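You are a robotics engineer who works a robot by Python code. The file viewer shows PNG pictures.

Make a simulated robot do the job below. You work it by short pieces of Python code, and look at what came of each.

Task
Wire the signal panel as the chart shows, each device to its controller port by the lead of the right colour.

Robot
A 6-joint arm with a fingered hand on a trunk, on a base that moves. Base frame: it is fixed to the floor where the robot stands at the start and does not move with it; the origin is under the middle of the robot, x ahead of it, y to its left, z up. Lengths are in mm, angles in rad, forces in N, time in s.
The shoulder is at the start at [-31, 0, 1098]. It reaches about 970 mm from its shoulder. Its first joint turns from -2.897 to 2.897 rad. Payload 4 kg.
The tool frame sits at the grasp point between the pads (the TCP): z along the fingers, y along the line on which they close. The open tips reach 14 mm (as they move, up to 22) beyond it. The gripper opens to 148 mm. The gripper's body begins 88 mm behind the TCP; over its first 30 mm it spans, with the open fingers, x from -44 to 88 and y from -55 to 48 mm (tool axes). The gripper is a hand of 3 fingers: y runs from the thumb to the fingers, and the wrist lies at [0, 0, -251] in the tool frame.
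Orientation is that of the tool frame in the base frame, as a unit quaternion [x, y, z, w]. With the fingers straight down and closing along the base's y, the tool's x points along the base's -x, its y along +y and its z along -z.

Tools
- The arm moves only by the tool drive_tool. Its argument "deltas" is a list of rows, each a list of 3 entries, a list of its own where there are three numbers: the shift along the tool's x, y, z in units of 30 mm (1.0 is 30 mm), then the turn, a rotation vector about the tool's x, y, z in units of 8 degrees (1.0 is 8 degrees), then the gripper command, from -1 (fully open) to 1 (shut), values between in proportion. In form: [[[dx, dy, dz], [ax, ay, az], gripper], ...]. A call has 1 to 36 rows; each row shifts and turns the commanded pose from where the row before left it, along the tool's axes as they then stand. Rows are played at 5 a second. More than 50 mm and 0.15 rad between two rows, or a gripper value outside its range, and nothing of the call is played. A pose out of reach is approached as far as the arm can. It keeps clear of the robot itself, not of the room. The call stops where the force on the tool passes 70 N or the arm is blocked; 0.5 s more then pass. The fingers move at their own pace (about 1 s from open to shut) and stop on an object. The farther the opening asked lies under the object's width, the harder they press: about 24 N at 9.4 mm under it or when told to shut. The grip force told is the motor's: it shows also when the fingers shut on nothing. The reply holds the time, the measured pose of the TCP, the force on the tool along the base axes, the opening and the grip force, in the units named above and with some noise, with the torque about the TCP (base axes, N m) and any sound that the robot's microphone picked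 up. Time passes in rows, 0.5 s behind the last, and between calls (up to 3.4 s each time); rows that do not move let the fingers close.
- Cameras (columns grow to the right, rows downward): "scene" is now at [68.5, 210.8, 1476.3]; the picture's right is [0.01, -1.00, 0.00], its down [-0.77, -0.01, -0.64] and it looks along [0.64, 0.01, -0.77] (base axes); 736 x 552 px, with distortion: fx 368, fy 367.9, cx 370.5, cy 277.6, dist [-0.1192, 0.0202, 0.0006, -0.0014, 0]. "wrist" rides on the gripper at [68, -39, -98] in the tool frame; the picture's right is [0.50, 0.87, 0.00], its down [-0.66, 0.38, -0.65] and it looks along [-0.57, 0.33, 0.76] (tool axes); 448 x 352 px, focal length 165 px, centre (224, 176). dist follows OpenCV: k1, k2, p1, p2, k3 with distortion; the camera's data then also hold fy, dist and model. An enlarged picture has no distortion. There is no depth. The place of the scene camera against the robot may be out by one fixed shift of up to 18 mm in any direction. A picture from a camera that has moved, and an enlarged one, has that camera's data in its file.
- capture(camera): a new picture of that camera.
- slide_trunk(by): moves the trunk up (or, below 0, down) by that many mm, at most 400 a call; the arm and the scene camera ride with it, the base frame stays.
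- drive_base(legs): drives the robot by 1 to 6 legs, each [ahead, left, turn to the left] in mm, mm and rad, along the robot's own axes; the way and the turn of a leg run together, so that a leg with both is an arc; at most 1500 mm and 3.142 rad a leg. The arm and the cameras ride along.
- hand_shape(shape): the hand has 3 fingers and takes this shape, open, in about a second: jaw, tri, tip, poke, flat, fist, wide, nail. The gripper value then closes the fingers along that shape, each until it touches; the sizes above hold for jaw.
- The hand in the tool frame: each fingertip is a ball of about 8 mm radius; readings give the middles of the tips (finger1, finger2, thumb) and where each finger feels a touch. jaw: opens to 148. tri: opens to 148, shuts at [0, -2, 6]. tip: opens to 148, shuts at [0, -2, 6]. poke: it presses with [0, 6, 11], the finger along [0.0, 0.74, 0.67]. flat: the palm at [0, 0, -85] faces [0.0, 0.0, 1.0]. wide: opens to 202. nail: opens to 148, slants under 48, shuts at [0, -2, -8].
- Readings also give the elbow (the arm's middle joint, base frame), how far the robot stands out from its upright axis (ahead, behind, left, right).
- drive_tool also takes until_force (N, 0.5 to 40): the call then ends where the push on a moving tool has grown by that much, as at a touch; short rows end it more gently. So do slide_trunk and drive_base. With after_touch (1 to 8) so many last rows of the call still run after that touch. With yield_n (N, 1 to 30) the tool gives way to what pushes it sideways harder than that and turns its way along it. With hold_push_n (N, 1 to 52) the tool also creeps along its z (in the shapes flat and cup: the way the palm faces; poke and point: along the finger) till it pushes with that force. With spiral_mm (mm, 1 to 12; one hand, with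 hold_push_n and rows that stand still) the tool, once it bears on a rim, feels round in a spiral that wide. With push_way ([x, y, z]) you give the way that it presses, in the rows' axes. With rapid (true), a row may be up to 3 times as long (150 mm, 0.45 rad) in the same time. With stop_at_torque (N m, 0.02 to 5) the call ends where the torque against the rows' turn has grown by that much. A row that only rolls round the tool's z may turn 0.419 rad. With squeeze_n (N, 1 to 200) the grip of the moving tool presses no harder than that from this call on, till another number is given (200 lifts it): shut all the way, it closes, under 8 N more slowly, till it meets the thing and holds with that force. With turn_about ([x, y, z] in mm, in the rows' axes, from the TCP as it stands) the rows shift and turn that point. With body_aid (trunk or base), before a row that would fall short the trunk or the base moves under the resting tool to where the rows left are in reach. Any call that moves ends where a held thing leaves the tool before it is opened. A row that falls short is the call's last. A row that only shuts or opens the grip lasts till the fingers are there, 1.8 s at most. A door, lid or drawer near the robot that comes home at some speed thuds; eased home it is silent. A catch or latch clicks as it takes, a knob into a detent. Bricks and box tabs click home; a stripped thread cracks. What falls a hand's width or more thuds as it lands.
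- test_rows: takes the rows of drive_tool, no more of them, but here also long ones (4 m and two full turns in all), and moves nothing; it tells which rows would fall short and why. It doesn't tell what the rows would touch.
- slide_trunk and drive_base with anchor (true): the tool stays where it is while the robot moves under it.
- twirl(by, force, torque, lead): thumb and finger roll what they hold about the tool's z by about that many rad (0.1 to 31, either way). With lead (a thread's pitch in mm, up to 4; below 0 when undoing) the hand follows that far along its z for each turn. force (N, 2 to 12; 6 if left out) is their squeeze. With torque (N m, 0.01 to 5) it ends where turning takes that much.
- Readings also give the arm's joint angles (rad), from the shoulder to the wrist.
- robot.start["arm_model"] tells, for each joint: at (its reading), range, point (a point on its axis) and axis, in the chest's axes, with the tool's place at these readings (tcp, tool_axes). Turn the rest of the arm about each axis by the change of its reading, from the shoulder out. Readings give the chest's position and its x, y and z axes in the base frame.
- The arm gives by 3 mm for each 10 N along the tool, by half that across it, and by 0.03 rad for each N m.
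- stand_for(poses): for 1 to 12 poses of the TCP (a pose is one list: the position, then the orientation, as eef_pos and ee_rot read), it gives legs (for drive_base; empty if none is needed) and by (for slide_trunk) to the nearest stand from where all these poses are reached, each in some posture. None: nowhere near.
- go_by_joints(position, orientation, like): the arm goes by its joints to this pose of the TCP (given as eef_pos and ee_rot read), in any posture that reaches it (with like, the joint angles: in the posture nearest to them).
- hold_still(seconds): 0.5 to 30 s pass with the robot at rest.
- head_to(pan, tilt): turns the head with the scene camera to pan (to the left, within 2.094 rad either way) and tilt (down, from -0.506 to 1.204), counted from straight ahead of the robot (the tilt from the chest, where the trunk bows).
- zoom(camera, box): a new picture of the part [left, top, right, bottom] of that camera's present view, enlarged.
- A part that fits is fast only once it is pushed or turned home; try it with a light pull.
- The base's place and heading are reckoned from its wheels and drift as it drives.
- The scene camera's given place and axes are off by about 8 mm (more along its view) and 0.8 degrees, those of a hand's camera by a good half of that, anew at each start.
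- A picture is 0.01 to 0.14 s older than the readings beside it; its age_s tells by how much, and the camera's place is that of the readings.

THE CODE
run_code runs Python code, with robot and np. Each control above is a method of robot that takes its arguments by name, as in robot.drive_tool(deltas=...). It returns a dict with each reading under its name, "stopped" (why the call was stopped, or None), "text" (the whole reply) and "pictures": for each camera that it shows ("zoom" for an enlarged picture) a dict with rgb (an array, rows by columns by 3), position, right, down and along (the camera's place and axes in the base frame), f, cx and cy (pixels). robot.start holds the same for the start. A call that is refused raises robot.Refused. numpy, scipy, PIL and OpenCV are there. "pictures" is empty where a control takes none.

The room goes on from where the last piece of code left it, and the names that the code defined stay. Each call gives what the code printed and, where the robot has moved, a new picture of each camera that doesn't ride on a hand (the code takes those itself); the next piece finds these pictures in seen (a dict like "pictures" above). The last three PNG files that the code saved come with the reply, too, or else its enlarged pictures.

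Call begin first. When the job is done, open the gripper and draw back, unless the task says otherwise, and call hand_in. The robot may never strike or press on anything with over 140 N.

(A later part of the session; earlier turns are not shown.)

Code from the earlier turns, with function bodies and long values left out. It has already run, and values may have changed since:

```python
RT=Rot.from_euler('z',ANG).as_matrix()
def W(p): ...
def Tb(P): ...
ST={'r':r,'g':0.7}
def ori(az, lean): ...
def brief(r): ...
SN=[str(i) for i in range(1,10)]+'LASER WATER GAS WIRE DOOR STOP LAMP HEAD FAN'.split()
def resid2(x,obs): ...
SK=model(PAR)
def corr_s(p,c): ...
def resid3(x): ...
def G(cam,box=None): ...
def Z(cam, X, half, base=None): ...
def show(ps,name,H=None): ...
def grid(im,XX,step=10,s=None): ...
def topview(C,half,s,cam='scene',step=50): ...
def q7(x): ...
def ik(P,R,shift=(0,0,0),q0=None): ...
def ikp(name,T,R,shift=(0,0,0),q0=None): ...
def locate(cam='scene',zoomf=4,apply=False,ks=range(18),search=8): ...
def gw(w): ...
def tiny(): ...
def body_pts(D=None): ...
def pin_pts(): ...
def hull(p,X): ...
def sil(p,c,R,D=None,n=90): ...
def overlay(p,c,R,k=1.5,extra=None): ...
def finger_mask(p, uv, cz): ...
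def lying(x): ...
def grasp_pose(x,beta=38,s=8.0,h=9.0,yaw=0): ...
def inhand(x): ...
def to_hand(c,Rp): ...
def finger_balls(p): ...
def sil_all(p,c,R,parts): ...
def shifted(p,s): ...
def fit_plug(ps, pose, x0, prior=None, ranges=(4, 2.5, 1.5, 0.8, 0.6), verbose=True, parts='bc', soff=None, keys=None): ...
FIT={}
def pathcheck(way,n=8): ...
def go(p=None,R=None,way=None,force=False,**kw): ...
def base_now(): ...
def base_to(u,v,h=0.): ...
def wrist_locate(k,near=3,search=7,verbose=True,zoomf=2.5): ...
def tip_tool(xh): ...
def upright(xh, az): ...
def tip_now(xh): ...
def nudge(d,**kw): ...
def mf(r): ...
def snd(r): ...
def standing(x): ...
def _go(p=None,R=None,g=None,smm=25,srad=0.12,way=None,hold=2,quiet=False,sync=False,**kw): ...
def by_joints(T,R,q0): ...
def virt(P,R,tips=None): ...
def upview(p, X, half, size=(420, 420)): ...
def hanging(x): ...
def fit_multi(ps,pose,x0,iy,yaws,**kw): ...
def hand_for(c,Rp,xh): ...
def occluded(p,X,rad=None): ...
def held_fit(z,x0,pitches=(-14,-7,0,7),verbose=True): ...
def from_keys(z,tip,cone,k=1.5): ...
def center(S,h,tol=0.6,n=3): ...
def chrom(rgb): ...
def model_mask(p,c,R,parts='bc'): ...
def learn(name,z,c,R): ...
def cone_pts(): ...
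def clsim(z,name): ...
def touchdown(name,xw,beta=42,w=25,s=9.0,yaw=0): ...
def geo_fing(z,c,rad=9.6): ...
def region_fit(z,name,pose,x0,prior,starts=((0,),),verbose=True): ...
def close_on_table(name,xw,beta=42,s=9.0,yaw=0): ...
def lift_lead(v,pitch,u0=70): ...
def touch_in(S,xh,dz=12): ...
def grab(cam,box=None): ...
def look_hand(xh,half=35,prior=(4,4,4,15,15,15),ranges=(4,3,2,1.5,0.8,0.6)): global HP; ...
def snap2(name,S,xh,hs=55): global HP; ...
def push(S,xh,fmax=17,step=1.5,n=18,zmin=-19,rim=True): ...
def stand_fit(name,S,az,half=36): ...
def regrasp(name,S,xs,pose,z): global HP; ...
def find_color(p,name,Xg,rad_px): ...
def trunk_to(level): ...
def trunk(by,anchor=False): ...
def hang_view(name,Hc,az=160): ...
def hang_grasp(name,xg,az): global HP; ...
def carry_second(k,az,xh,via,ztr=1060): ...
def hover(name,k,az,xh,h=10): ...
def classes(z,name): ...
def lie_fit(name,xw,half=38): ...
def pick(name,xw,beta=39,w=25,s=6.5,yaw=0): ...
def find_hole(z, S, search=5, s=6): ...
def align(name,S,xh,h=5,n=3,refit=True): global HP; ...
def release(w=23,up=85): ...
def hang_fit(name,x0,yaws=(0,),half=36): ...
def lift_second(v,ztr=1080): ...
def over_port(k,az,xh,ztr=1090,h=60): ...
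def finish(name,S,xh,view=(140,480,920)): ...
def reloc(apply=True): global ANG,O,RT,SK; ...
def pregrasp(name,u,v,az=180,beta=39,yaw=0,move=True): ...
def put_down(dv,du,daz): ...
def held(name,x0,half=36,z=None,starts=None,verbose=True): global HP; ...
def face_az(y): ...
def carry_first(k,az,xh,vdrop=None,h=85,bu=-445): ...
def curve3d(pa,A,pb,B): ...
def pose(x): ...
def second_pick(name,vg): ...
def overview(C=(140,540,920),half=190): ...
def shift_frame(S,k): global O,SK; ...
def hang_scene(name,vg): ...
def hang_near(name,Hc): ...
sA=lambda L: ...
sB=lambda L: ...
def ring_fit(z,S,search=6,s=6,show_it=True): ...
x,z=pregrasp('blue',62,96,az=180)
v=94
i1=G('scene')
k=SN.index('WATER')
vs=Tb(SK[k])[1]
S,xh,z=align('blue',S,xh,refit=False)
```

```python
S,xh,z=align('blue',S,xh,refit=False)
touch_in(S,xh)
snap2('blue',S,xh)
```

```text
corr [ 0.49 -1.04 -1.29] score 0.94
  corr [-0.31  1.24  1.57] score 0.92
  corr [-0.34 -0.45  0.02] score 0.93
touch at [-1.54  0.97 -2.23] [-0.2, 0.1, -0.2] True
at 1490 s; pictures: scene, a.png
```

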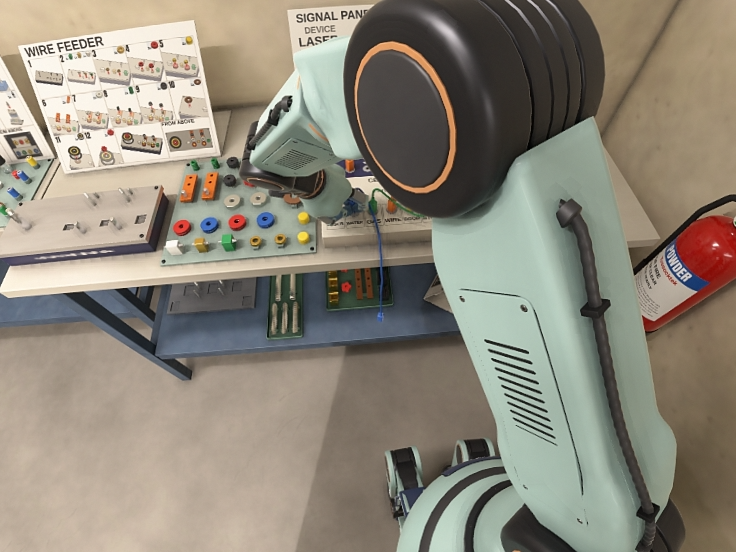

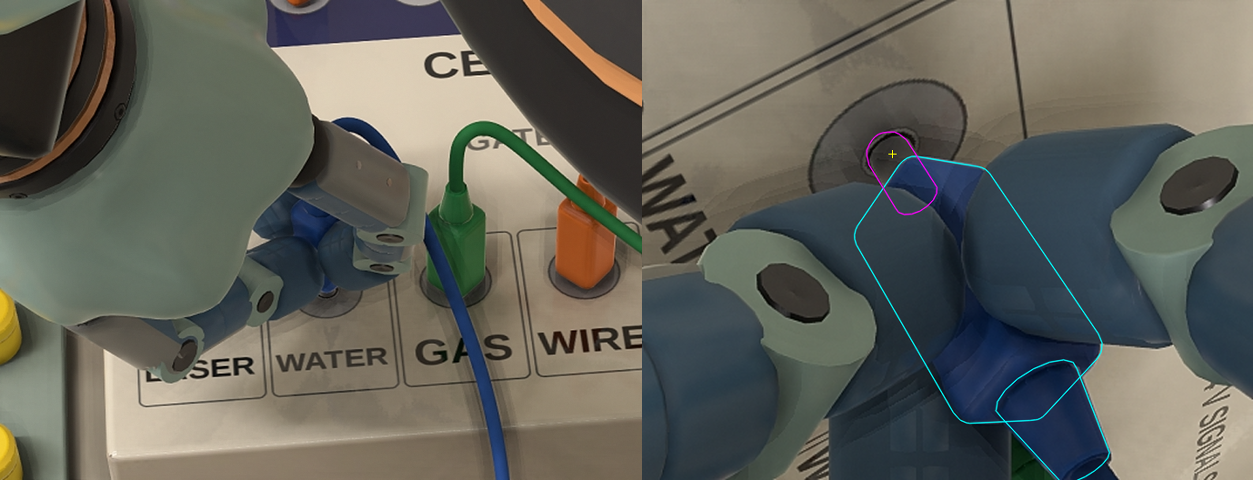

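```python
shift_frame(S,k)
ok=finish('blue',S,xh);print(ok)
if ok: show([Z('wrist',S+[0,0,15],70),Z('scene',S+[0,0,15],80)],'a.png',440)
```

```text
T=[ 69.7 667.4 921.7] F=[-0.7  0.9  8.7] w=7.4 q=[-0.56, 0.56, 0.0, 1.67, -0.89, 0.87, 1.96] err=4.9mm 0.2deg  ['heard: snap'] []
-2.5:2 -3.3:4 -4.8:6 -5.1:7 -5.7:9 -6.3:11 -8.2:9 -10.1:9* -11.5:13 | tip [ -2.5   1.1 -11.5] F [-0.7  1.  12.8] [[12.7, 6.6, 3.9], [-11.3, 6.4, 4.1], [0.0, -2.9, 3.1]] SNAP
opened [0.1 0.2 0.4] 23.3 [None, None, [4.7, -20.5, 13.6]]
True
at 1508 s; pictures: scene, a.png
```

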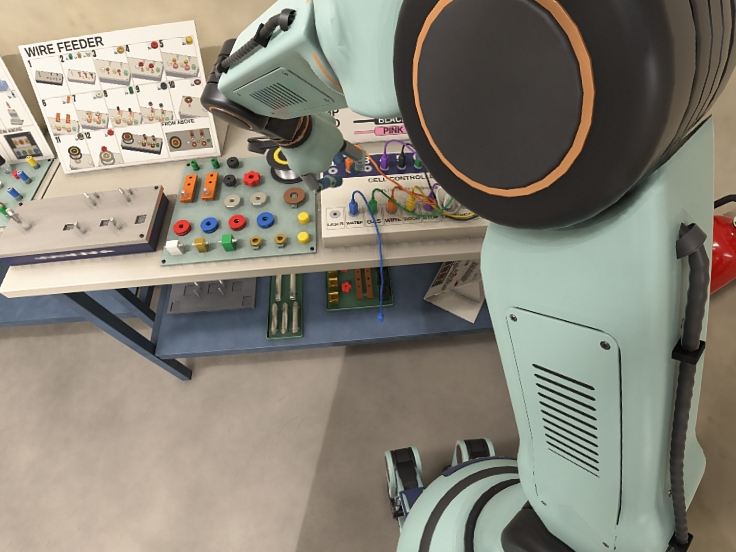

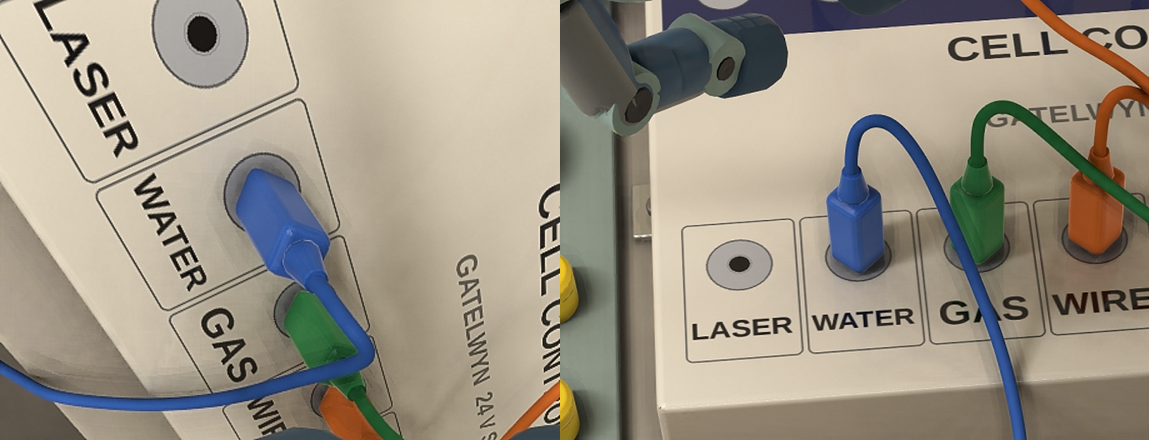

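```python
Hc,im=hang_scene('blue',vs-48)
show([im,Z('scene',W([-27,vs-48,640]),90)],'a.png',440)
```

```text
hang [-28.58 607.73 626.  ] 8.0
at 1512 s; pictures: scene, a.png
```

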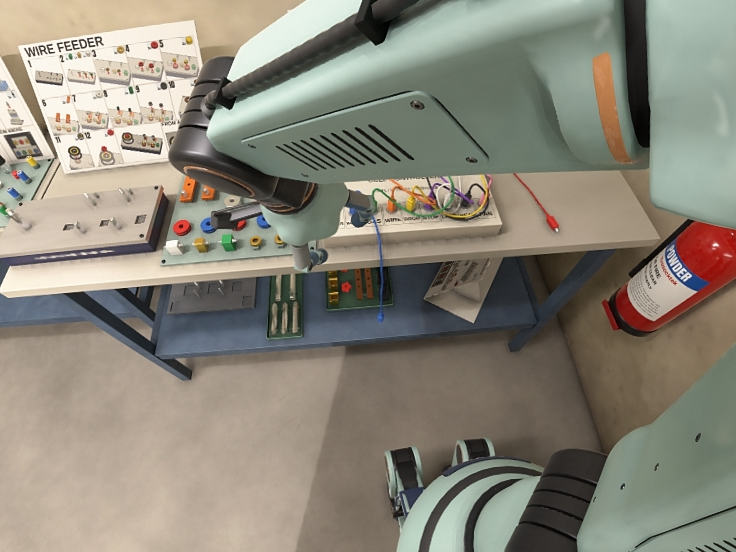

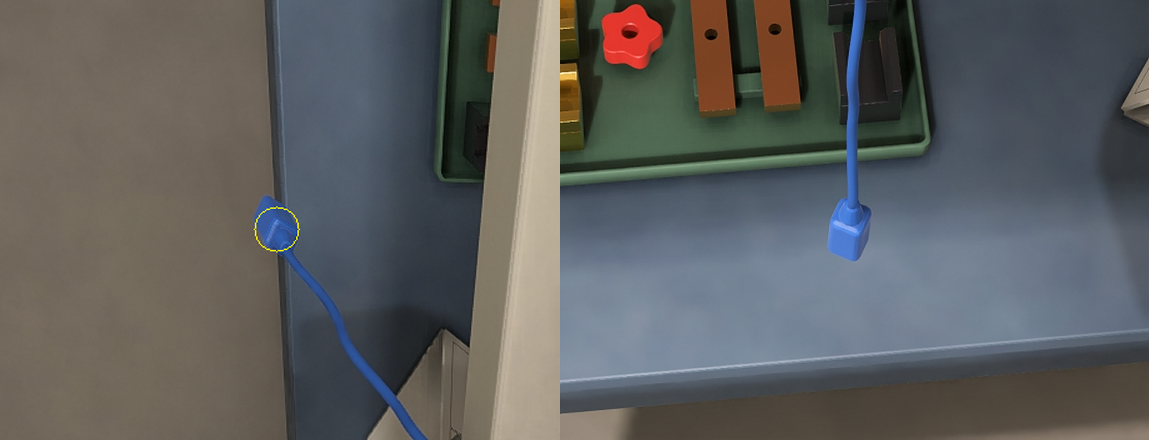

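```python
xg,z=hang_near('blue',Hc)
print(xg,FIT,face_az(xg[5]))
show([overlay(z,*hanging(xg))],'a.png',440)
```

```text
trunk [-42.0, 274.0] [-100.34  625.41  840.8 ] None
fit [-26.74 607.41 622.17   3.76  -0.39 151.03] pts [91] inl 1.00 med 0.05
[-26.74 607.41 622.17   3.76  -0.39 151.03] {'inl': 1.0, 'n': 91, 'soff': array([], dtype=float64), 'cover': np.float64(425.0147188719676), 'bad': np.float64(7.03834310936368), 'cost': np.float64(-400.8898970427092)} 151.0277302266249
at 1519 s; pictures: scene, a.png
```

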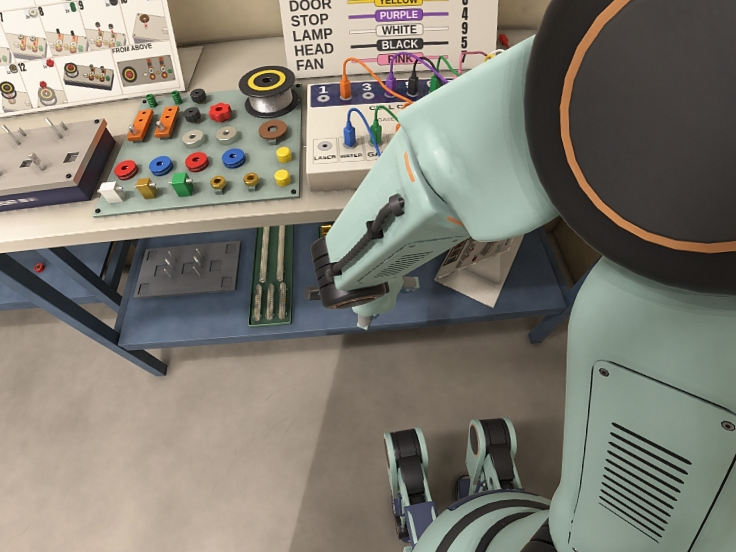

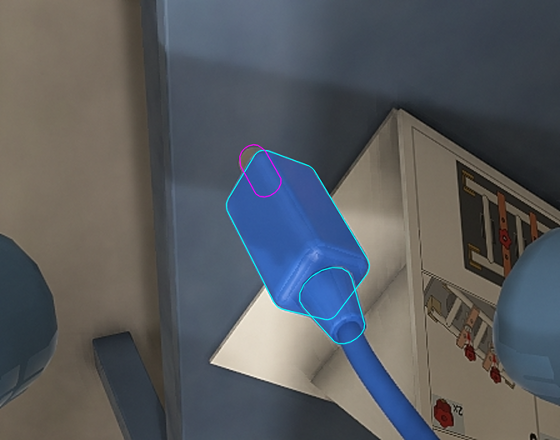

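```python
xh=hang_grasp('blue',xg,face_az(xg[5]))
```

```text
fit [-27.78 610.07 624.39   4.22  -0.2  150.13] pts [98] inl 1.00 med 0.05
  in hand [2.17 0.01 8.3 ]
fit [-27.26 609.61 623.74   3.52  -0.6  149.39] pts [97] inl 0.97 med 0.07
  in hand [ 0.35  1.71 10.98]
[[12.8, 7.0, 5.7], [-10.9, 5.9, 4.5], [0.3, -12.1, 5.0]] [[7.7, 6.7, 4.6], [-5.5, 6.7, 5.2], [-0.1, -7.2, 6.7]]
held [-0.86  0.68 10.24 22.83 -1.08  0.37] n 63 inl 0.89 tip [-1.31 -8.76 32.67] contacts [[8.6, 3.8, -7.9], [-4.6, 4.1, -7.1], [0.9, -8.2, -0.4]]
at 1529 s; pictures: scene, a.png
```

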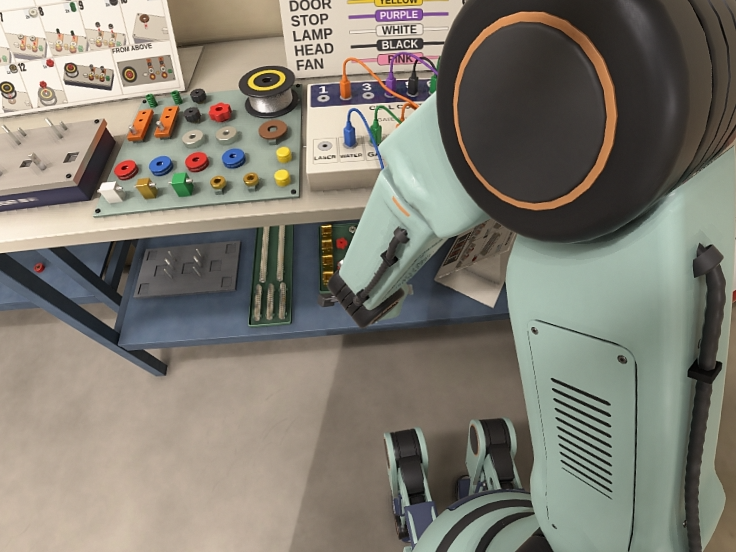

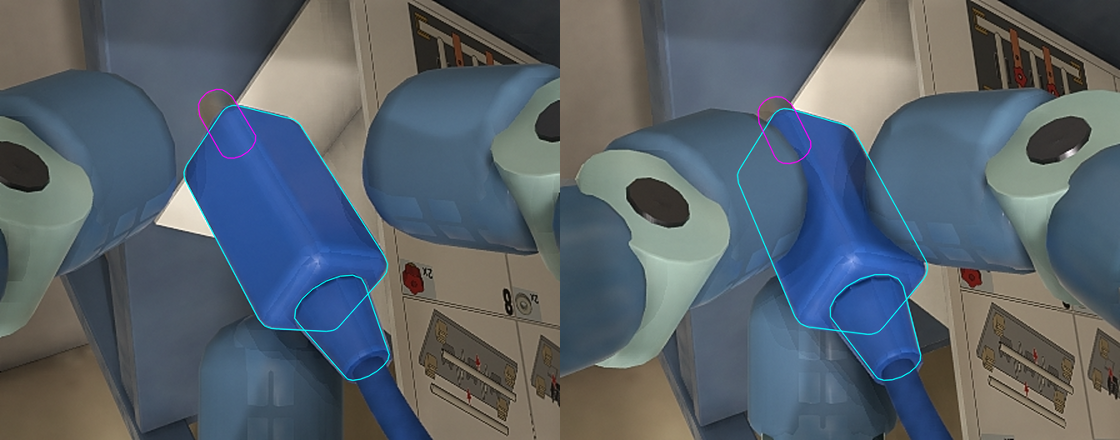

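```python
lift_second(605)
go(W([-40,600,1130]),ori(150,22),smm=12,quiet=True)
base_to(-310,490)
go(W([120,595,1150]),ori(125,15),smm=12,quiet=True,hold=2)
print(mf(ST['r']),ST['r']['fingertips'],ST['r'].get('touch'))
xh,z=held('blue',xh)
show([Z('scene',W([120,620,960]),170),overlay(z,*inhand(xh))],'a.png',500)
```

```text
trunk [-242.0, 74.0] [ -89.67  606.21 1078.6 ] None
base (array([-311.47,  491.87]), np.float64(0.010392486206448226)) None
[ 0.04  0.03 -0.22] [[11.6, 8.0, 5.2], [-10.3, 6.9, 5.2], [0.4, -11.5, 5.2]] [[7.2, 8.0, 4.3], [-7.4, 7.5, 4.8], [-0.4, -4.4, 6.9]]
held [-0.72  2.05 10.07 21.69  0.36  0.25] n 63 inl 0.98 tip [-0.57 -6.95 32.69] contacts [[8.2, 3.9, -7.7], [-6.4, 3.6, -7.1], [0.5, -6.7, -0.7]]
at 1543 s; pictures: scene, a.png
```

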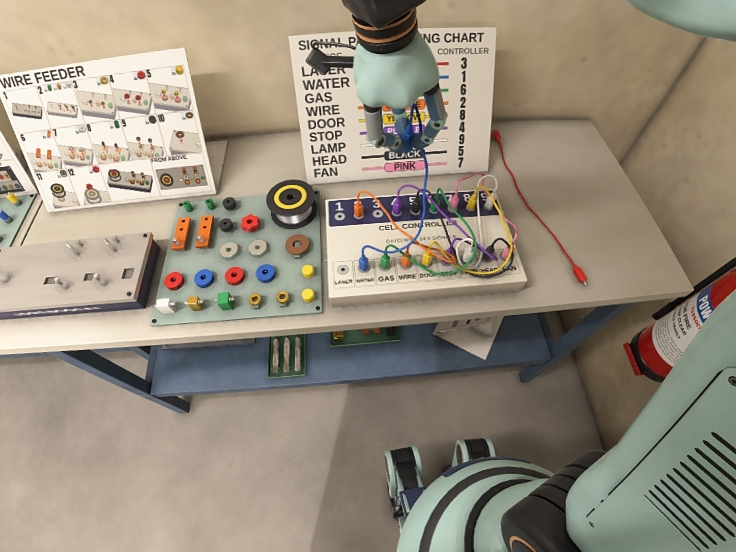

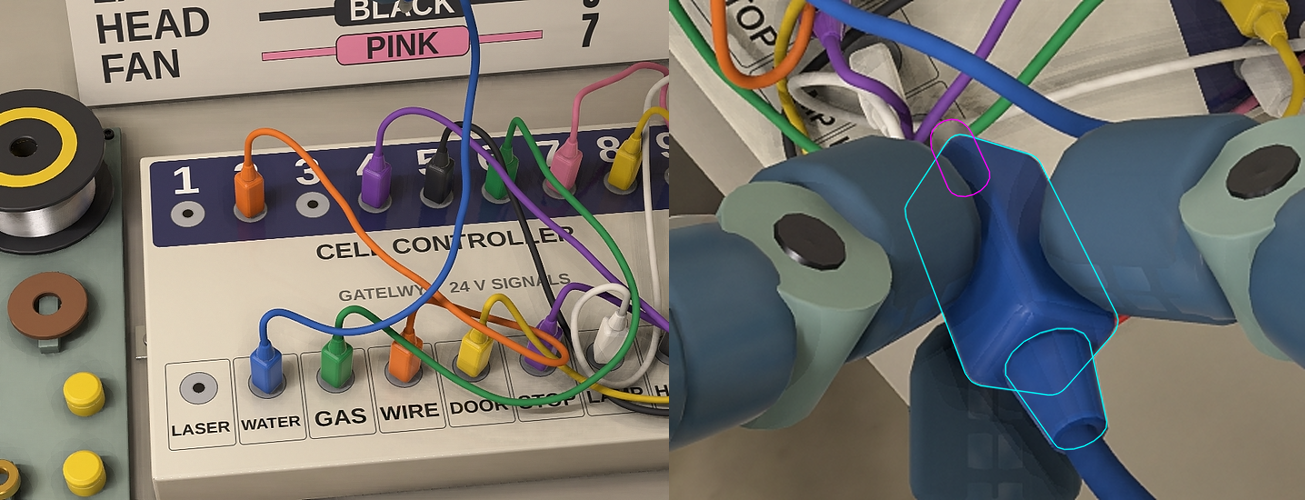

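```python
k=SN.index('1')
go(W([150,620,1140]),ori(100,15),smm=12,quiet=True)
base_to(-300,560);reloc()
go(W([175,670,1110]),ori(75,18),smm=12,quiet=True)
over_port(k,45,xh,ztr=1060,h=60)
xh,z=held('blue',xh)
show([Z('scene',W([140,650,940]),150),Z('wrist',SK[k],70)],'a.png',500)
```

```text
base (array([-301.43,  559.32]), np.float64(0.010392486206448226)) None
reloc [0.27 0.12] 3.0 mrad 130 152
T=[208.7 700.2 994.9] F=[ 0.2 -0.1 -0.1] w=11.3 q=[-0.34, 0.69, 0.0, 1.08, -0.2, 1.57, 2.73] err=0.8mm 0.2deg  [] []
held [-0.38  2.12  9.81 18.74  0.01 -0.23] n 61 inl 0.92 tip [-0.38 -5.7  32.87] contacts [[6.9, 3.1, -7.1], [-6.0, 3.4, -6.7], [0.9, -6.7, 0.0]]
at 1553 s; pictures: scene, a.png
```

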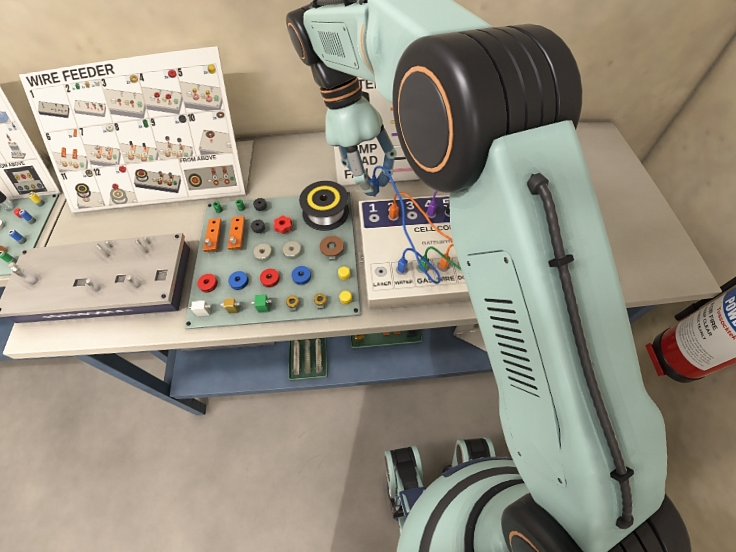

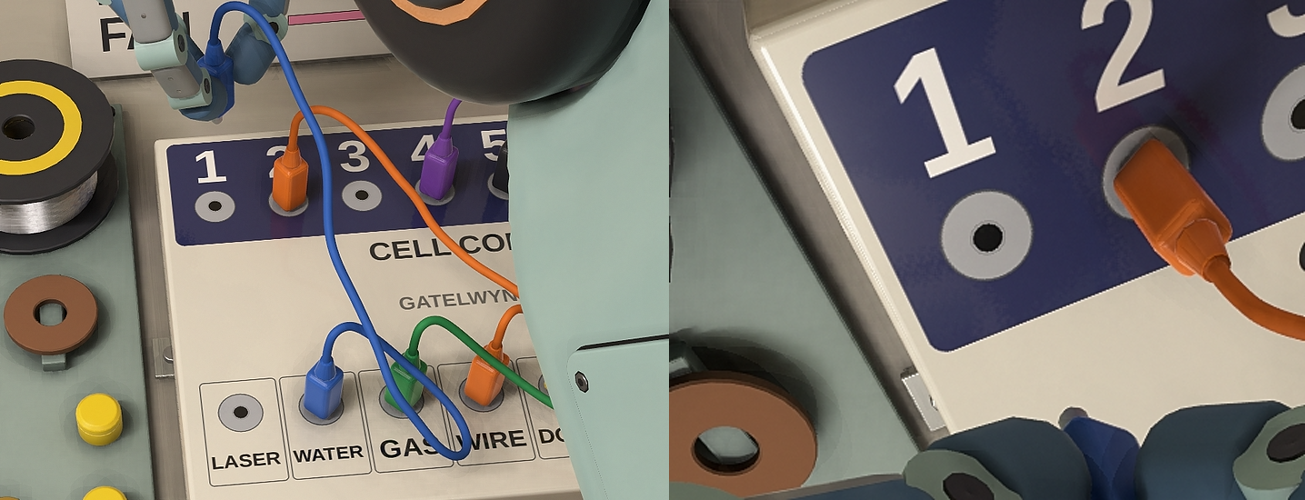

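```python
S,xh=hover('blue',k,46,xh)
S,xh,z=align('blue',S,xh,refit=False)
touch_in(S,xh)
print(ST['r'].get('touch'))
snap2('blue',S,xh)
```

```text
sockets ['1', '3'] shift [ 1.67 -1.19 -1.52] yaw 2.3 mrad rms 0.06
held [-0.39  2.09  9.81 18.7   0.09 -0.57] n 61 inl 0.98 tip [-0.35 -5.71 32.87] contacts [[8.3, 3.2, -6.1], [-6.5, 3.1, -5.8], [0.3, -6.7, -0.1]]
sockets ['1', '3'] shift [ 2.45 -0.83 -1.5 ] yaw 1.8 mrad rms 0.06
  corr [-0.56  1.02 -8.08] score 0.97
  corr [-0.47 -0.11  0.34] score 0.92
touch at [-3.2   0.98 -3.8 ] [-0.8, -0.4, 0.7] True
[[7.2, 7.8, 5.6], [-7.0, 7.2, 4.9], [0.2, -5.4, 6.7]]
at 1561 s; pictures: scene, a.png
```

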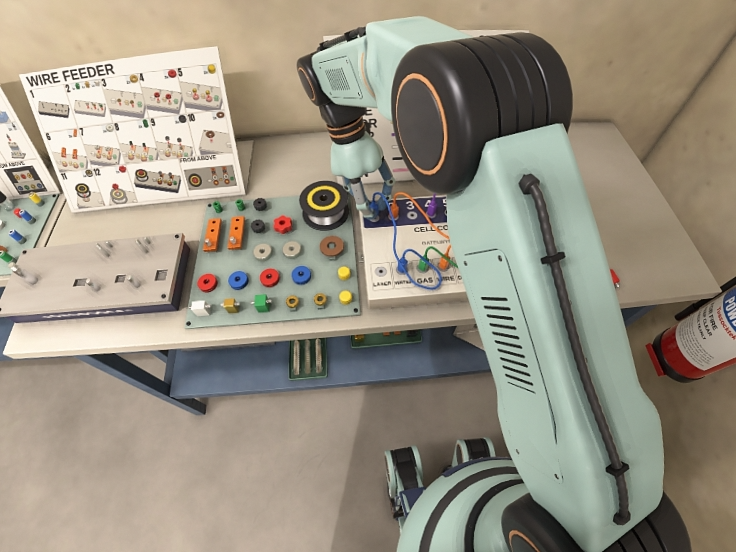

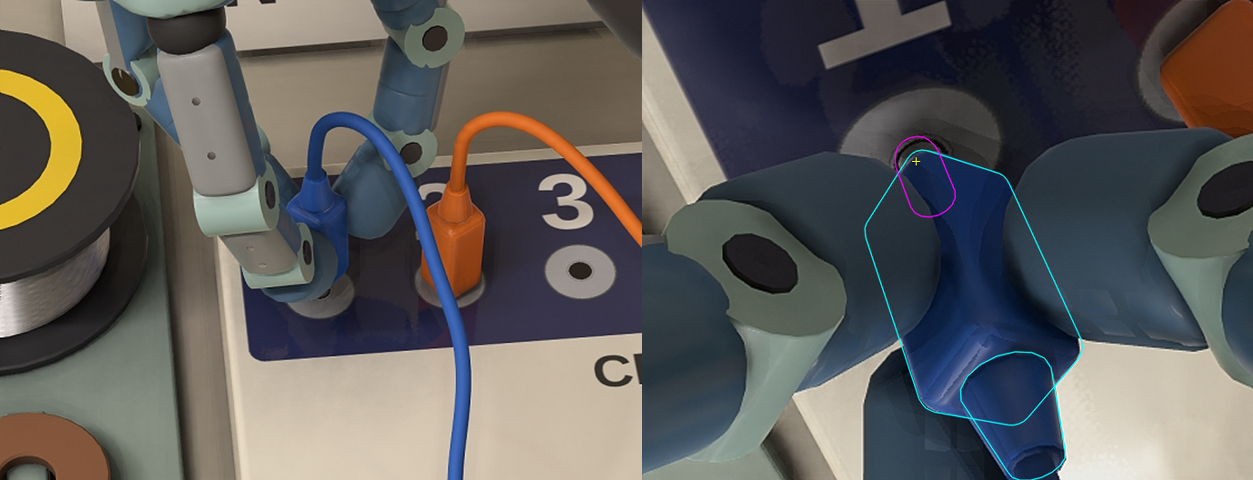

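```python
ok=finish('blue',S,xh)
print(ok)
if ok:
    overview();reloc()
```

```text
T=[208.9 699.8 923.4] F=[-0.6  0.3  9. ] w=13.3 q=[-0.33, 0.72, 0.0, 1.21, -0.2, 1.36, 2.75] err=4.3mm 0.0deg  ['heard: snap'] []
-4.3:2 -3.4:4 -5.1:5 -5.5:7 -6.0:9 -7.2:11 -10.4:9* -12.0:9 -12.3:12 | tip [ -2.7   2.1 -12.3] F [-1.5  0.7 11.8] [[12.1, 8.1, 5.6], [-10.9, 8.8, 4.7], [-0.4, -8.6, 4.0]] SNAP
opened [-0.1  0.   0.3] 22.9 None
True
reloc [0.02 0.05] 0.3 mrad 116 136
at 1591 s; pictures: scene, a.png
```

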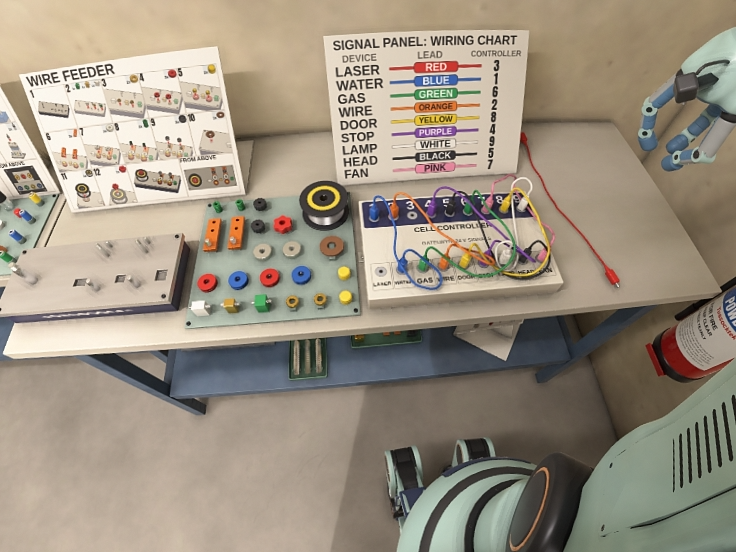

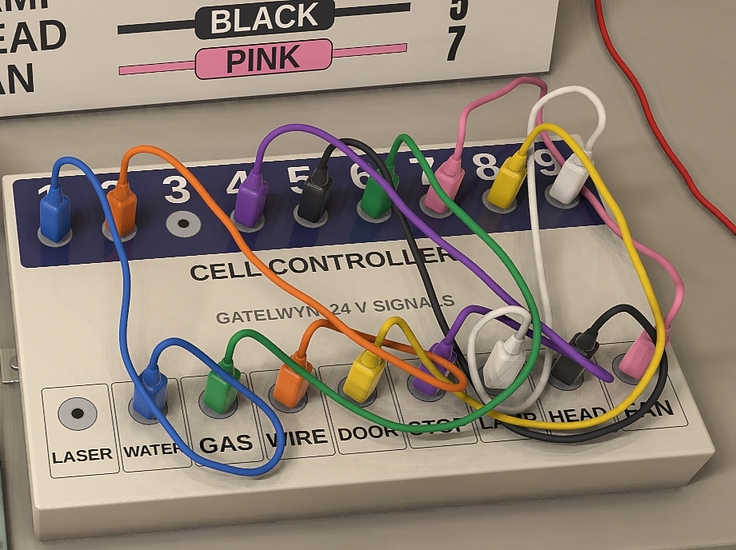

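```python
base_to(-285,330);reloc()
im,z=topview([230,280,868],(120,240),1.6)
show([im],'b.png')
x,z=pregrasp('red',46,241,az=187)
learn('red',z,*lying(x))
print(x,FIT)
show([overlay(z,*lying(x))],'a.png',440)
```

```text
base (array([-282.73,  327.34]), np.float64(0.0011383517953303945)) None
reloc [-2.87 -2.51] 2.2 mrad 103 120
region [ 43.19 239.31 189.59  -0.18] plug mm2 515, bad mm2 21.2
fit [ 42.31 238.68 189.26  -1.37] pts [96] inl 1.00 med 0.08
colour red [ 1.18 -0.15  4.53] [0.11 0.03 0.15]
[ 42.31 238.68 189.26  -1.37] {'inl': 1.0, 'n': 96, 'soff': array([], dtype=float64), 'cover': np.float64(515.4771276795292), 'bad': np.float64(21.22884223403607), 'cost': np.float64(-493.0705863163712)}
at 1598 s; pictures: scene, b.png, a.png
```

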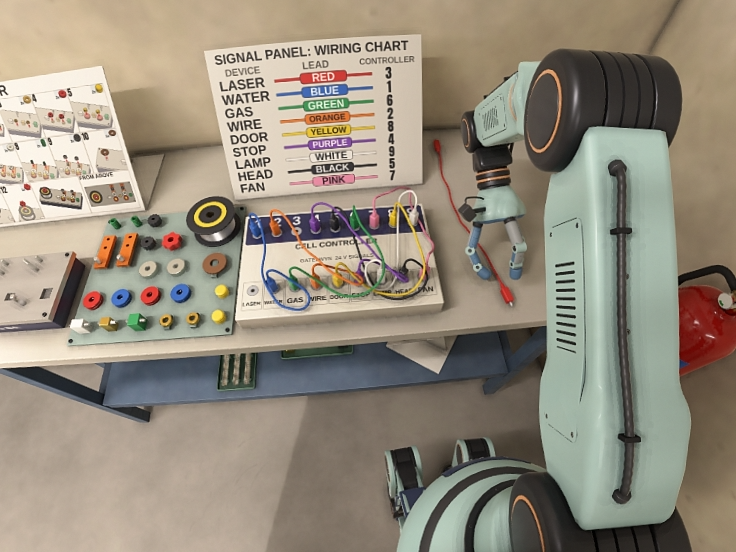

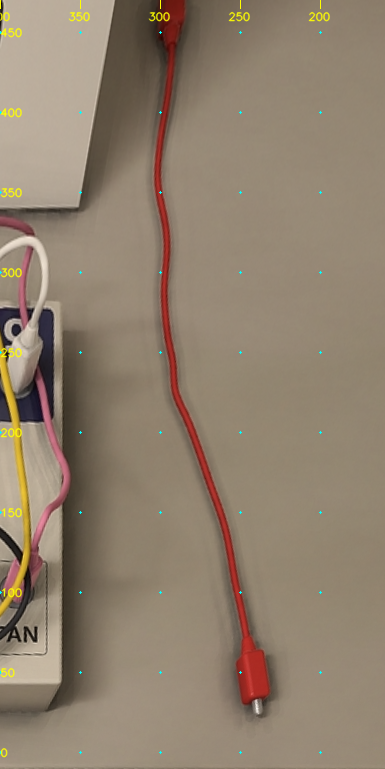

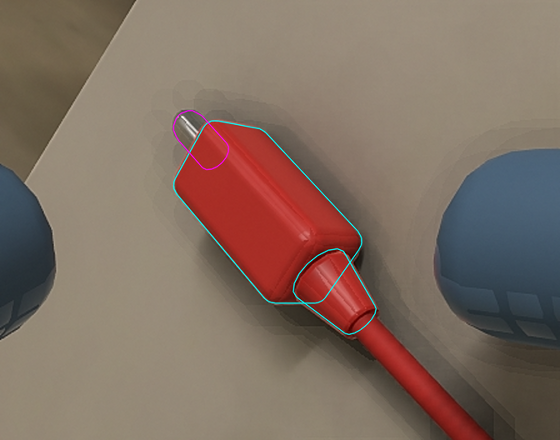

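```python
xh,z=pick('red',x)
```

```text
fit [ 43.83 239.55 189.2   -0.52] pts [78] inl 0.99 med 0.07
  corr [0.58 1.98 0.  ]
tips [array([ 45.3, 256.8, 868.7]), array([ 50.3, 226.8, 868.9]), array([ 31.3, 240. , 889.8])] [[17.4, 14.7, 9.9], [-17.9, 14.9, 11.2], None]
[ 0.36 -0.16  3.16] [[12.1, 4.2, 5.8], [-13.7, 5.9, 5.2], [0.3, -6.3, 4.9]] [[6.5, 4.7, 5.7], [-6.2, 5.8, 5.3], [-0.2, -2.1, 7.9]]
[[11.7, 5.9, 5.4], [-11.9, 5.9, 5.0], [-0.2, -3.7, 4.7]] [[6.4, 6.1, 5.2], [-7.0, 5.6, 5.3], [0.3, 1.6, 6.3]]
held [-0.27  5.49 11.62 31.42 -1.09 -0.12] n 52 inl 0.98 tip [-0.74 -7.21 32.4 ] contacts [[6.8, -2.4, -6.2], [-6.6, -2.8, -5.6], [0.7, -5.7, -2.8]]
at 1612 s; pictures: scene, a.png
```

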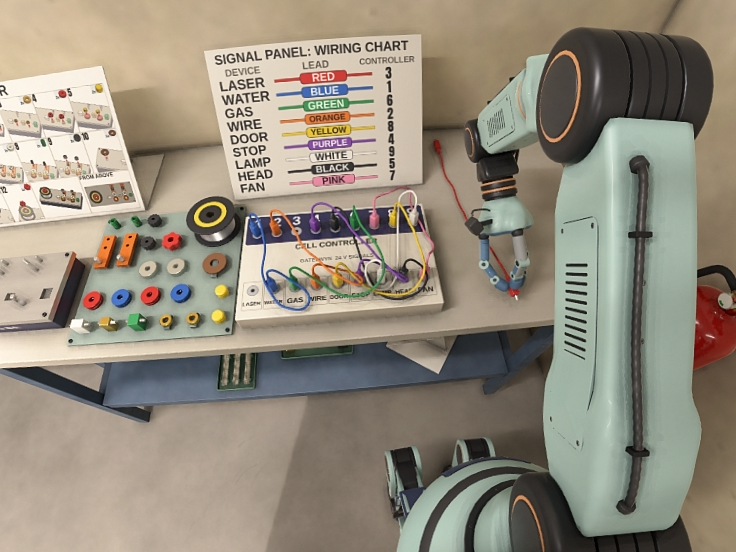

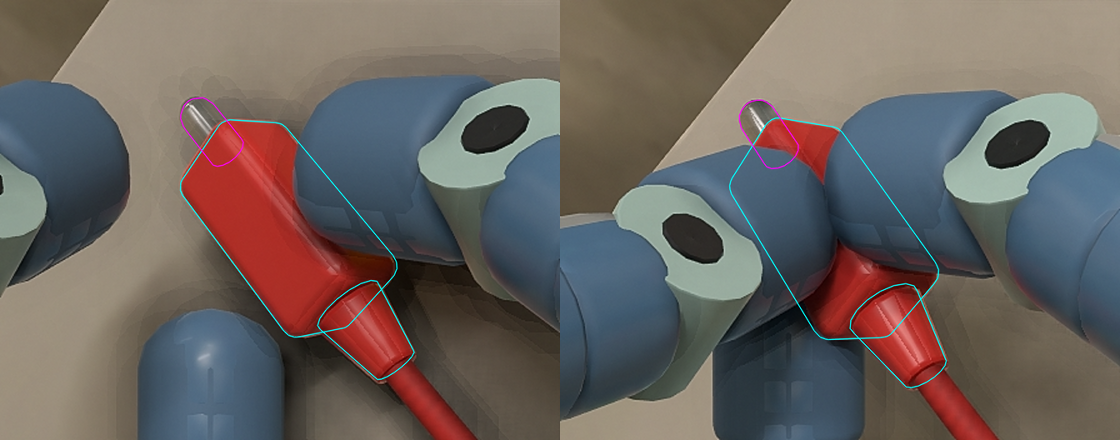

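```python
v=215
go(way=[(W([110,v+10,1040]),ori(185,-20)),(W([160,v,1190]),ori(180,10)),(W([175,v,1330]),ori(170,30))],smm=14,srad=0.07,hold=4)
i1=G('scene')
base_to(-285,290)
k=SN.index('LASER');vs=Tb(SK[k])[1];print(vs)
show([i1],'a.png')
```

```text
T=[ 175.5  215.9 1329.8] F=[ 0.  -0.5 -0. ] w=6.2 q=[0.33, -0.14, 0.0, 1.42, 0.13, 1.19, -0.16] err=1.1mm 0.5deg  [] []
base (array([-289.14,  289.82]), np.float64(0.0019257245358213493)) None
696.9087016636047
at 1622 s; pictures: scene, a.png
```

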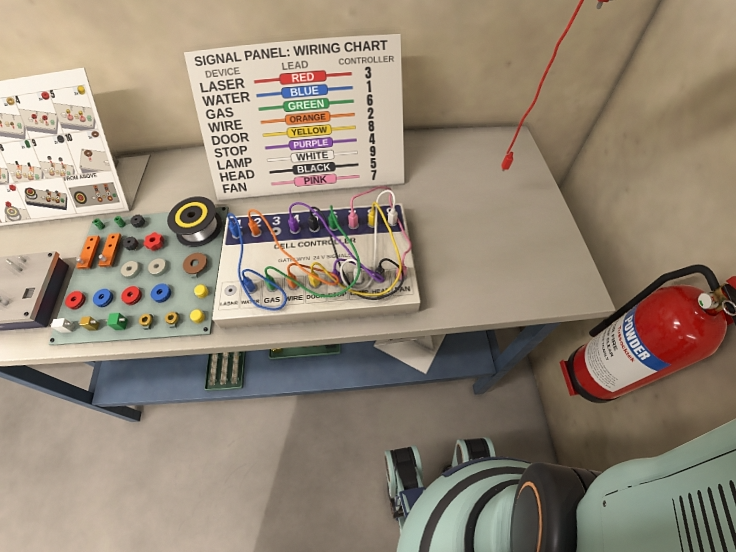

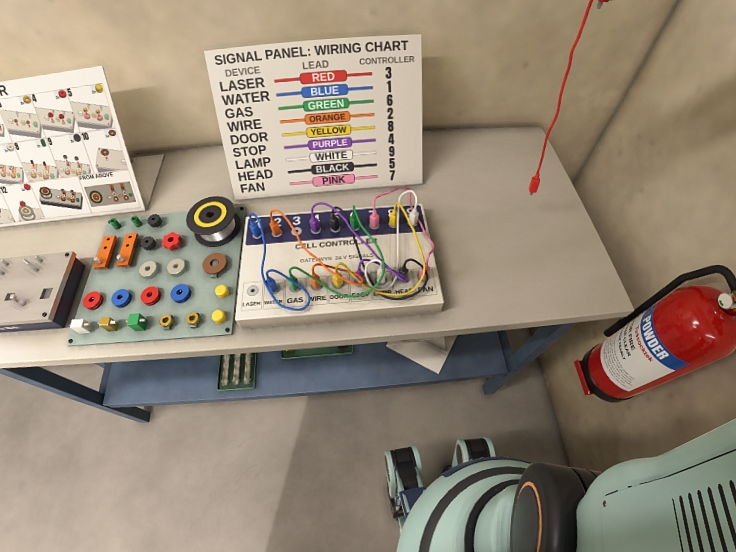

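```python
reloc()
carry_first(k,135,xh,vdrop=vs-2)
xh,z=held('red',xh)
zs=Z('scene',W([60,740,900]),110);zw=G('wrist')
show([zs,zw,overlay(z,*inhand(xh))],'a.png',420)
```

```text
reloc [-0.34 -0.65] 0.0 mrad 97 113
base (array([-444.15,  292.18]), np.float64(0.011894173435484268)) None
base (array([-447.04,  524.29]), np.float64(0.0028941734354842596)) None
T=[  73.   705.1 1016.1] F=[ 0.2  0.1 -0.2] w=6.2 q=[-0.56, 0.39, 0.0, 1.64, -0.77, 0.97, 1.79] err=2.8mm 0.2deg  [] []
held [-0.13  5.91 11.73 30.52 -1.45  0.05] n 53 inl 0.94 tip [-0.75 -6.45 32.7 ] contacts [[7.7, -2.9, -6.2], [-7.1, -2.3, -6.2], [0.8, -5.4, -1.6]]
at 1648 s; pictures: scene, a.png
```

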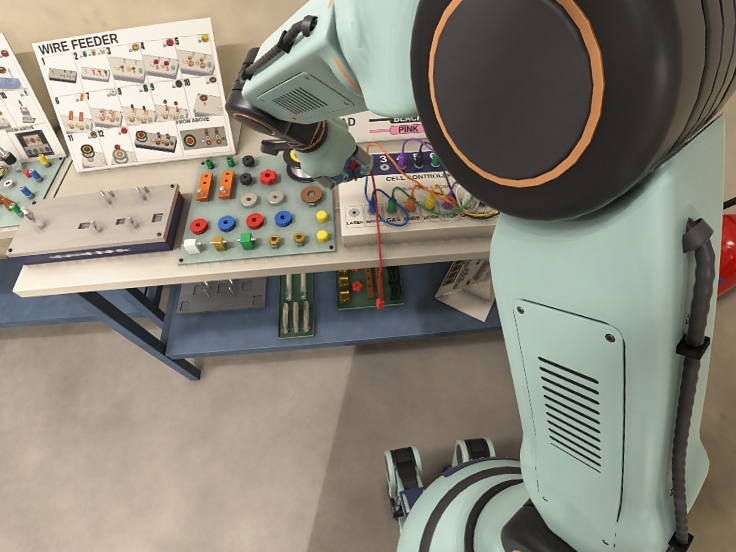

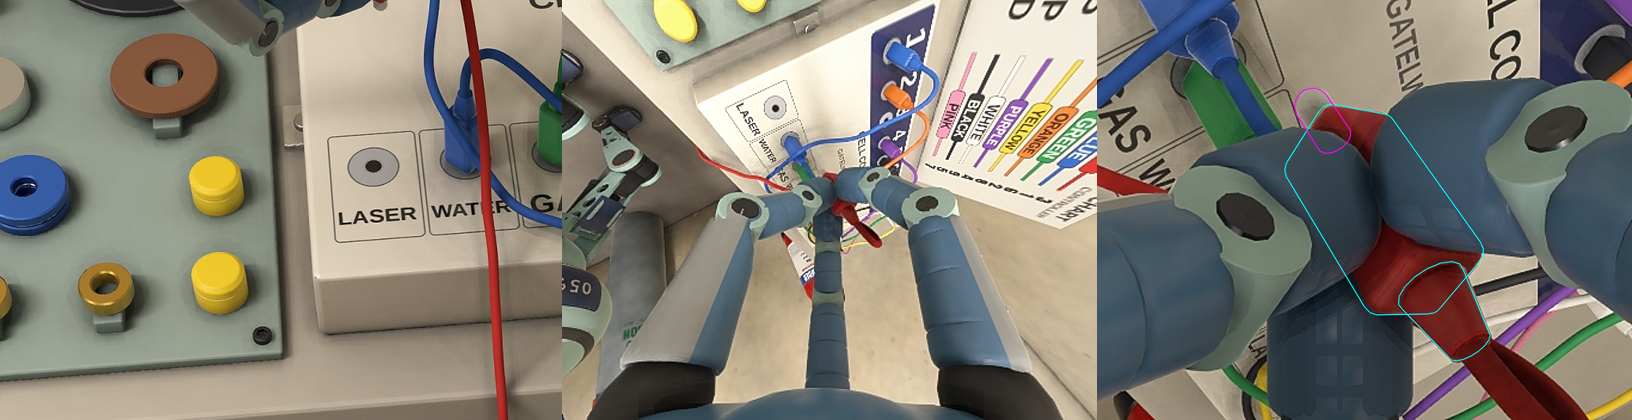

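```python
S,xh=hover('red',k,135,xh,h=10)
S,xh,z=align('red',S,xh,refit=False)
print(RT.T@(S-SK[k]))
S,xh,z=align('red',S,xh,refit=False,n=2)
touch_in(S,xh)
print(ST['r'].get('touch'))
snap2('red',S,xh,70)
```

```text
sockets ['LASER'] shift [-2.34  3.67 -0.  ] yaw 0.0 mrad rms 0.00
held [-0.14  5.96 11.73 30.62 -1.32 -0.22] n 53 inl 0.91 tip [-0.7  -6.44 32.68] contacts [[7.2, -2.8, -5.9], [-7.4, -2.9, -5.8], [0.5, -6.9, -2.2]]
sockets ['3', 'LASER'] shift [-0.56  4.92 -1.81] yaw 3.8 mrad rms 0.07
  corr [-1.24  1.85 -7.81] score 0.95
  corr [-0.43 -0.11  0.4 ] score 0.92
[-0.72  4.09 -1.81]
  corr [-0.42 -0.1   0.4 ] score 0.92
touch at [-1.96  2.36 -0.66] [-0.6, 0.4, 1.3] True
[[7.4, 5.3, 5.2], [-8.0, 6.0, 5.4], [0.5, 2.5, 7.1]]
at 1657 s; pictures: scene, a.png
```

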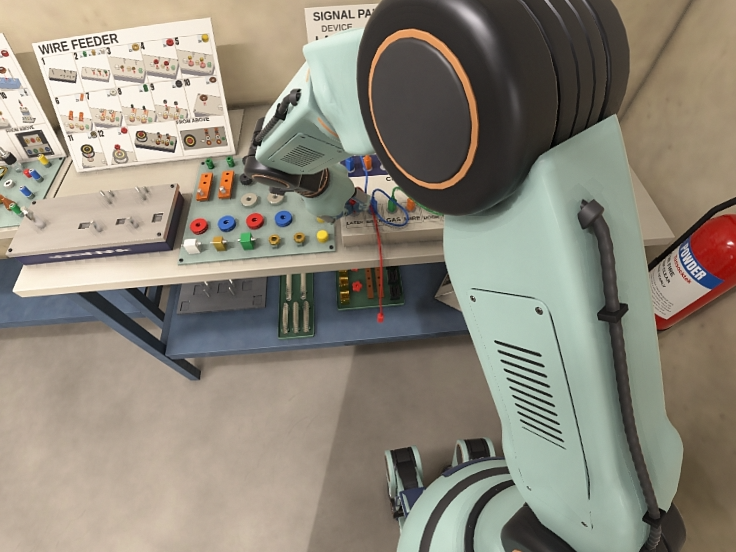

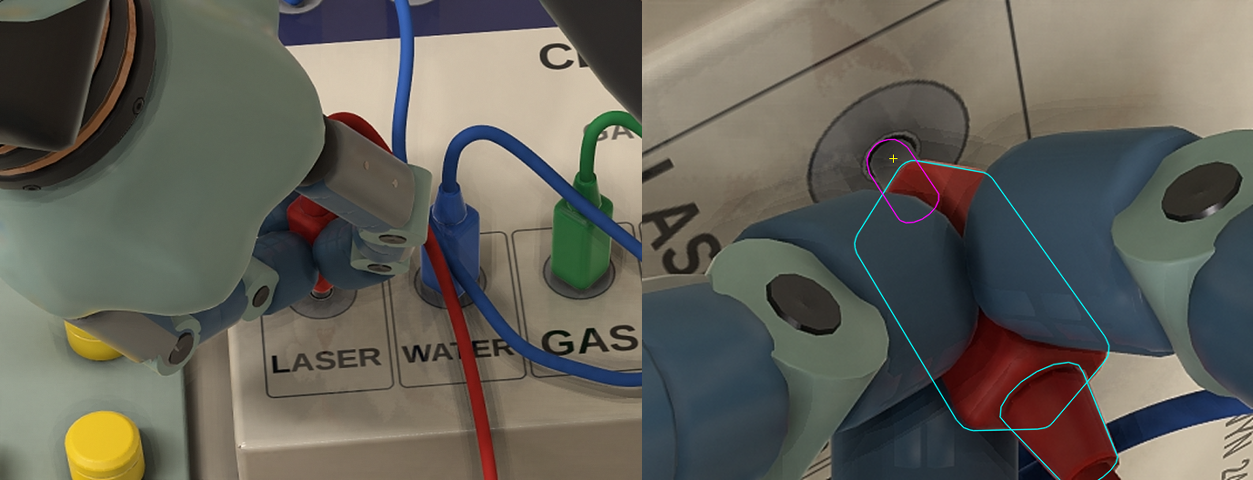

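```python
shift_frame(S,k)
ok=finish('red',S,xh);print(ok)
if ok: show([Z('wrist',S+[0,0,15],70),Z('scene',S+[0,0,15],80)],'a.png',440)
```

```text
T=[ 70.6 708.2 922.7] F=[-1.   1.1  8.9] w=6.5 q=[-0.55, 0.53, 0.0, 1.7, -0.89, 0.83, 1.98] err=3.5mm 0.3deg  ['heard: snap'] []
-1.3:2 -2.2:4 -2.7:6 -3.2:7 -4.1:8 -4.8:10 -7.6:9 -9.1:9* -8.5:11 | tip [-3.7  1.8 -8.5] F [ 0.   2.  11.2] [[12.3, 6.3, 4.6], [-11.9, 5.9, 5.0], [-1.1, -3.2, 4.3]] SNAP
opened [ 0.1 -0.   0.3] 22.9 None
True
at 1676 s; pictures: scene, a.png
```

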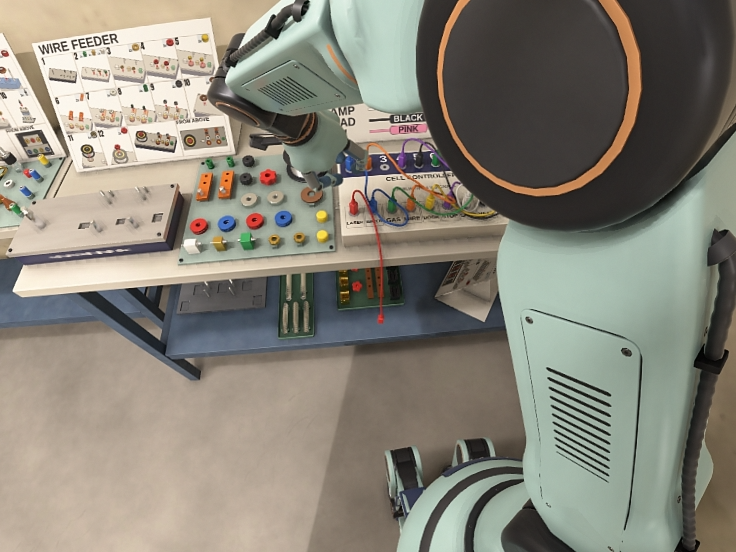

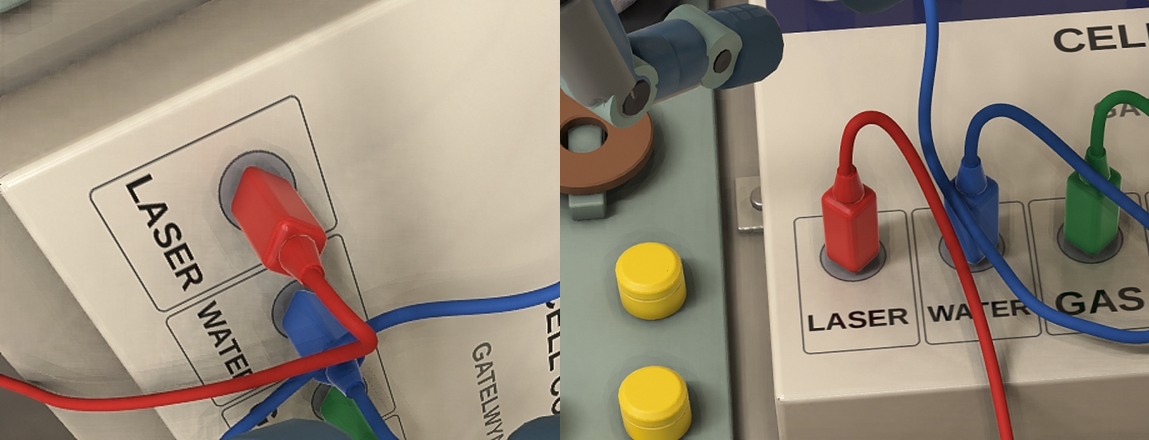

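```python
Hc,im=hang_scene('red',vs-48)
show([im],'a.png',440)
```

```text
hang [-34.77 648.03 626.  ] 14.181398
at 1679 s; pictures: scene, a.png
```

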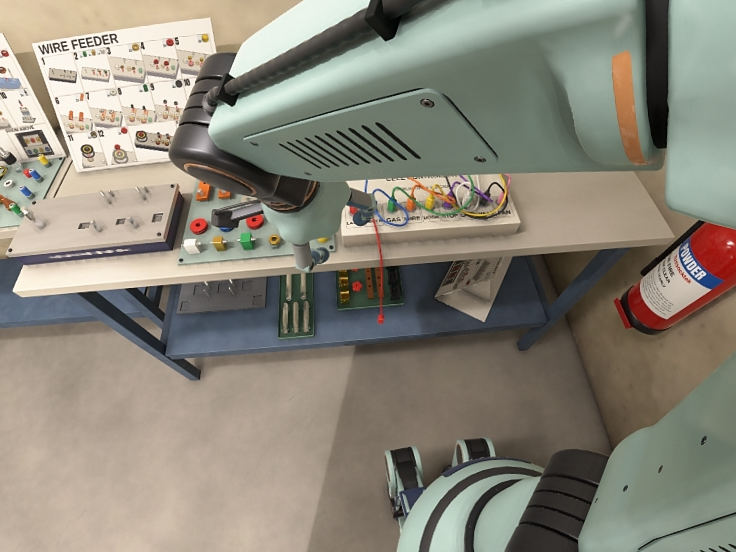

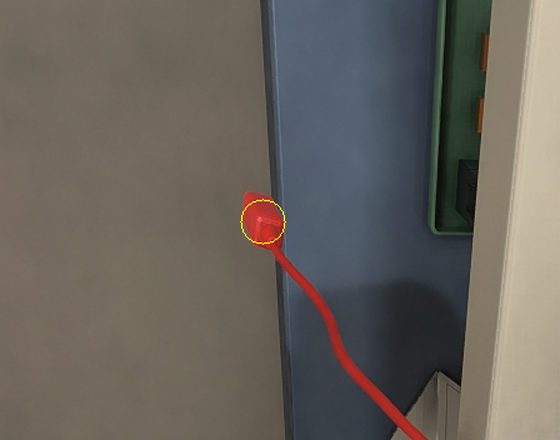

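```python
xg,z=hang_near('red',Hc)
print(xg,FIT['inl'],face_az(xg[5]))
show([overlay(z,*hanging(xg))],'b.png',352)
assert FIT['inl']>0.85
xh=hang_grasp('red',xg,face_az(xg[5]))
```

```text
trunk [-40.0, 276.0] [-99.96 666.74 841.7 ] None
fit [-32.59 649.46 625.61   4.37   0.71 169.23] pts [94] inl 1.00 med 0.04
[-32.59 649.46 625.61   4.37   0.71 169.23] 1.0 169.23256618907664
fit [-32.74 650.04 626.11   3.35   0.63 167.34] pts [97] inl 1.00 med 0.04
  in hand [2.79 1.78 8.1 ]
fit [-33.07 648.92 626.45   3.1    0.88 168.84] pts [96] inl 0.97 med 0.06
  in hand [-1.32  2.13 11.21]
[[10.3, 4.7, 5.2], [-12.1, 5.5, 4.9], [-0.5, -9.5, 3.9]] [[5.9, 5.6, 4.4], [-7.3, 6.0, 5.1], [0.3, -5.1, 5.8]]
held [-1.75  1.19  9.48 21.84 -2.01 -0.88] n 56 inl 0.91 tip [-2.61 -7.87 32.06] contacts [[7.6, 2.7, -6.8], [-5.6, 3.3, -5.8], [2.2, -6.7, -1.3]]
at 1697 s; pictures: scene, b.png, a.png
```

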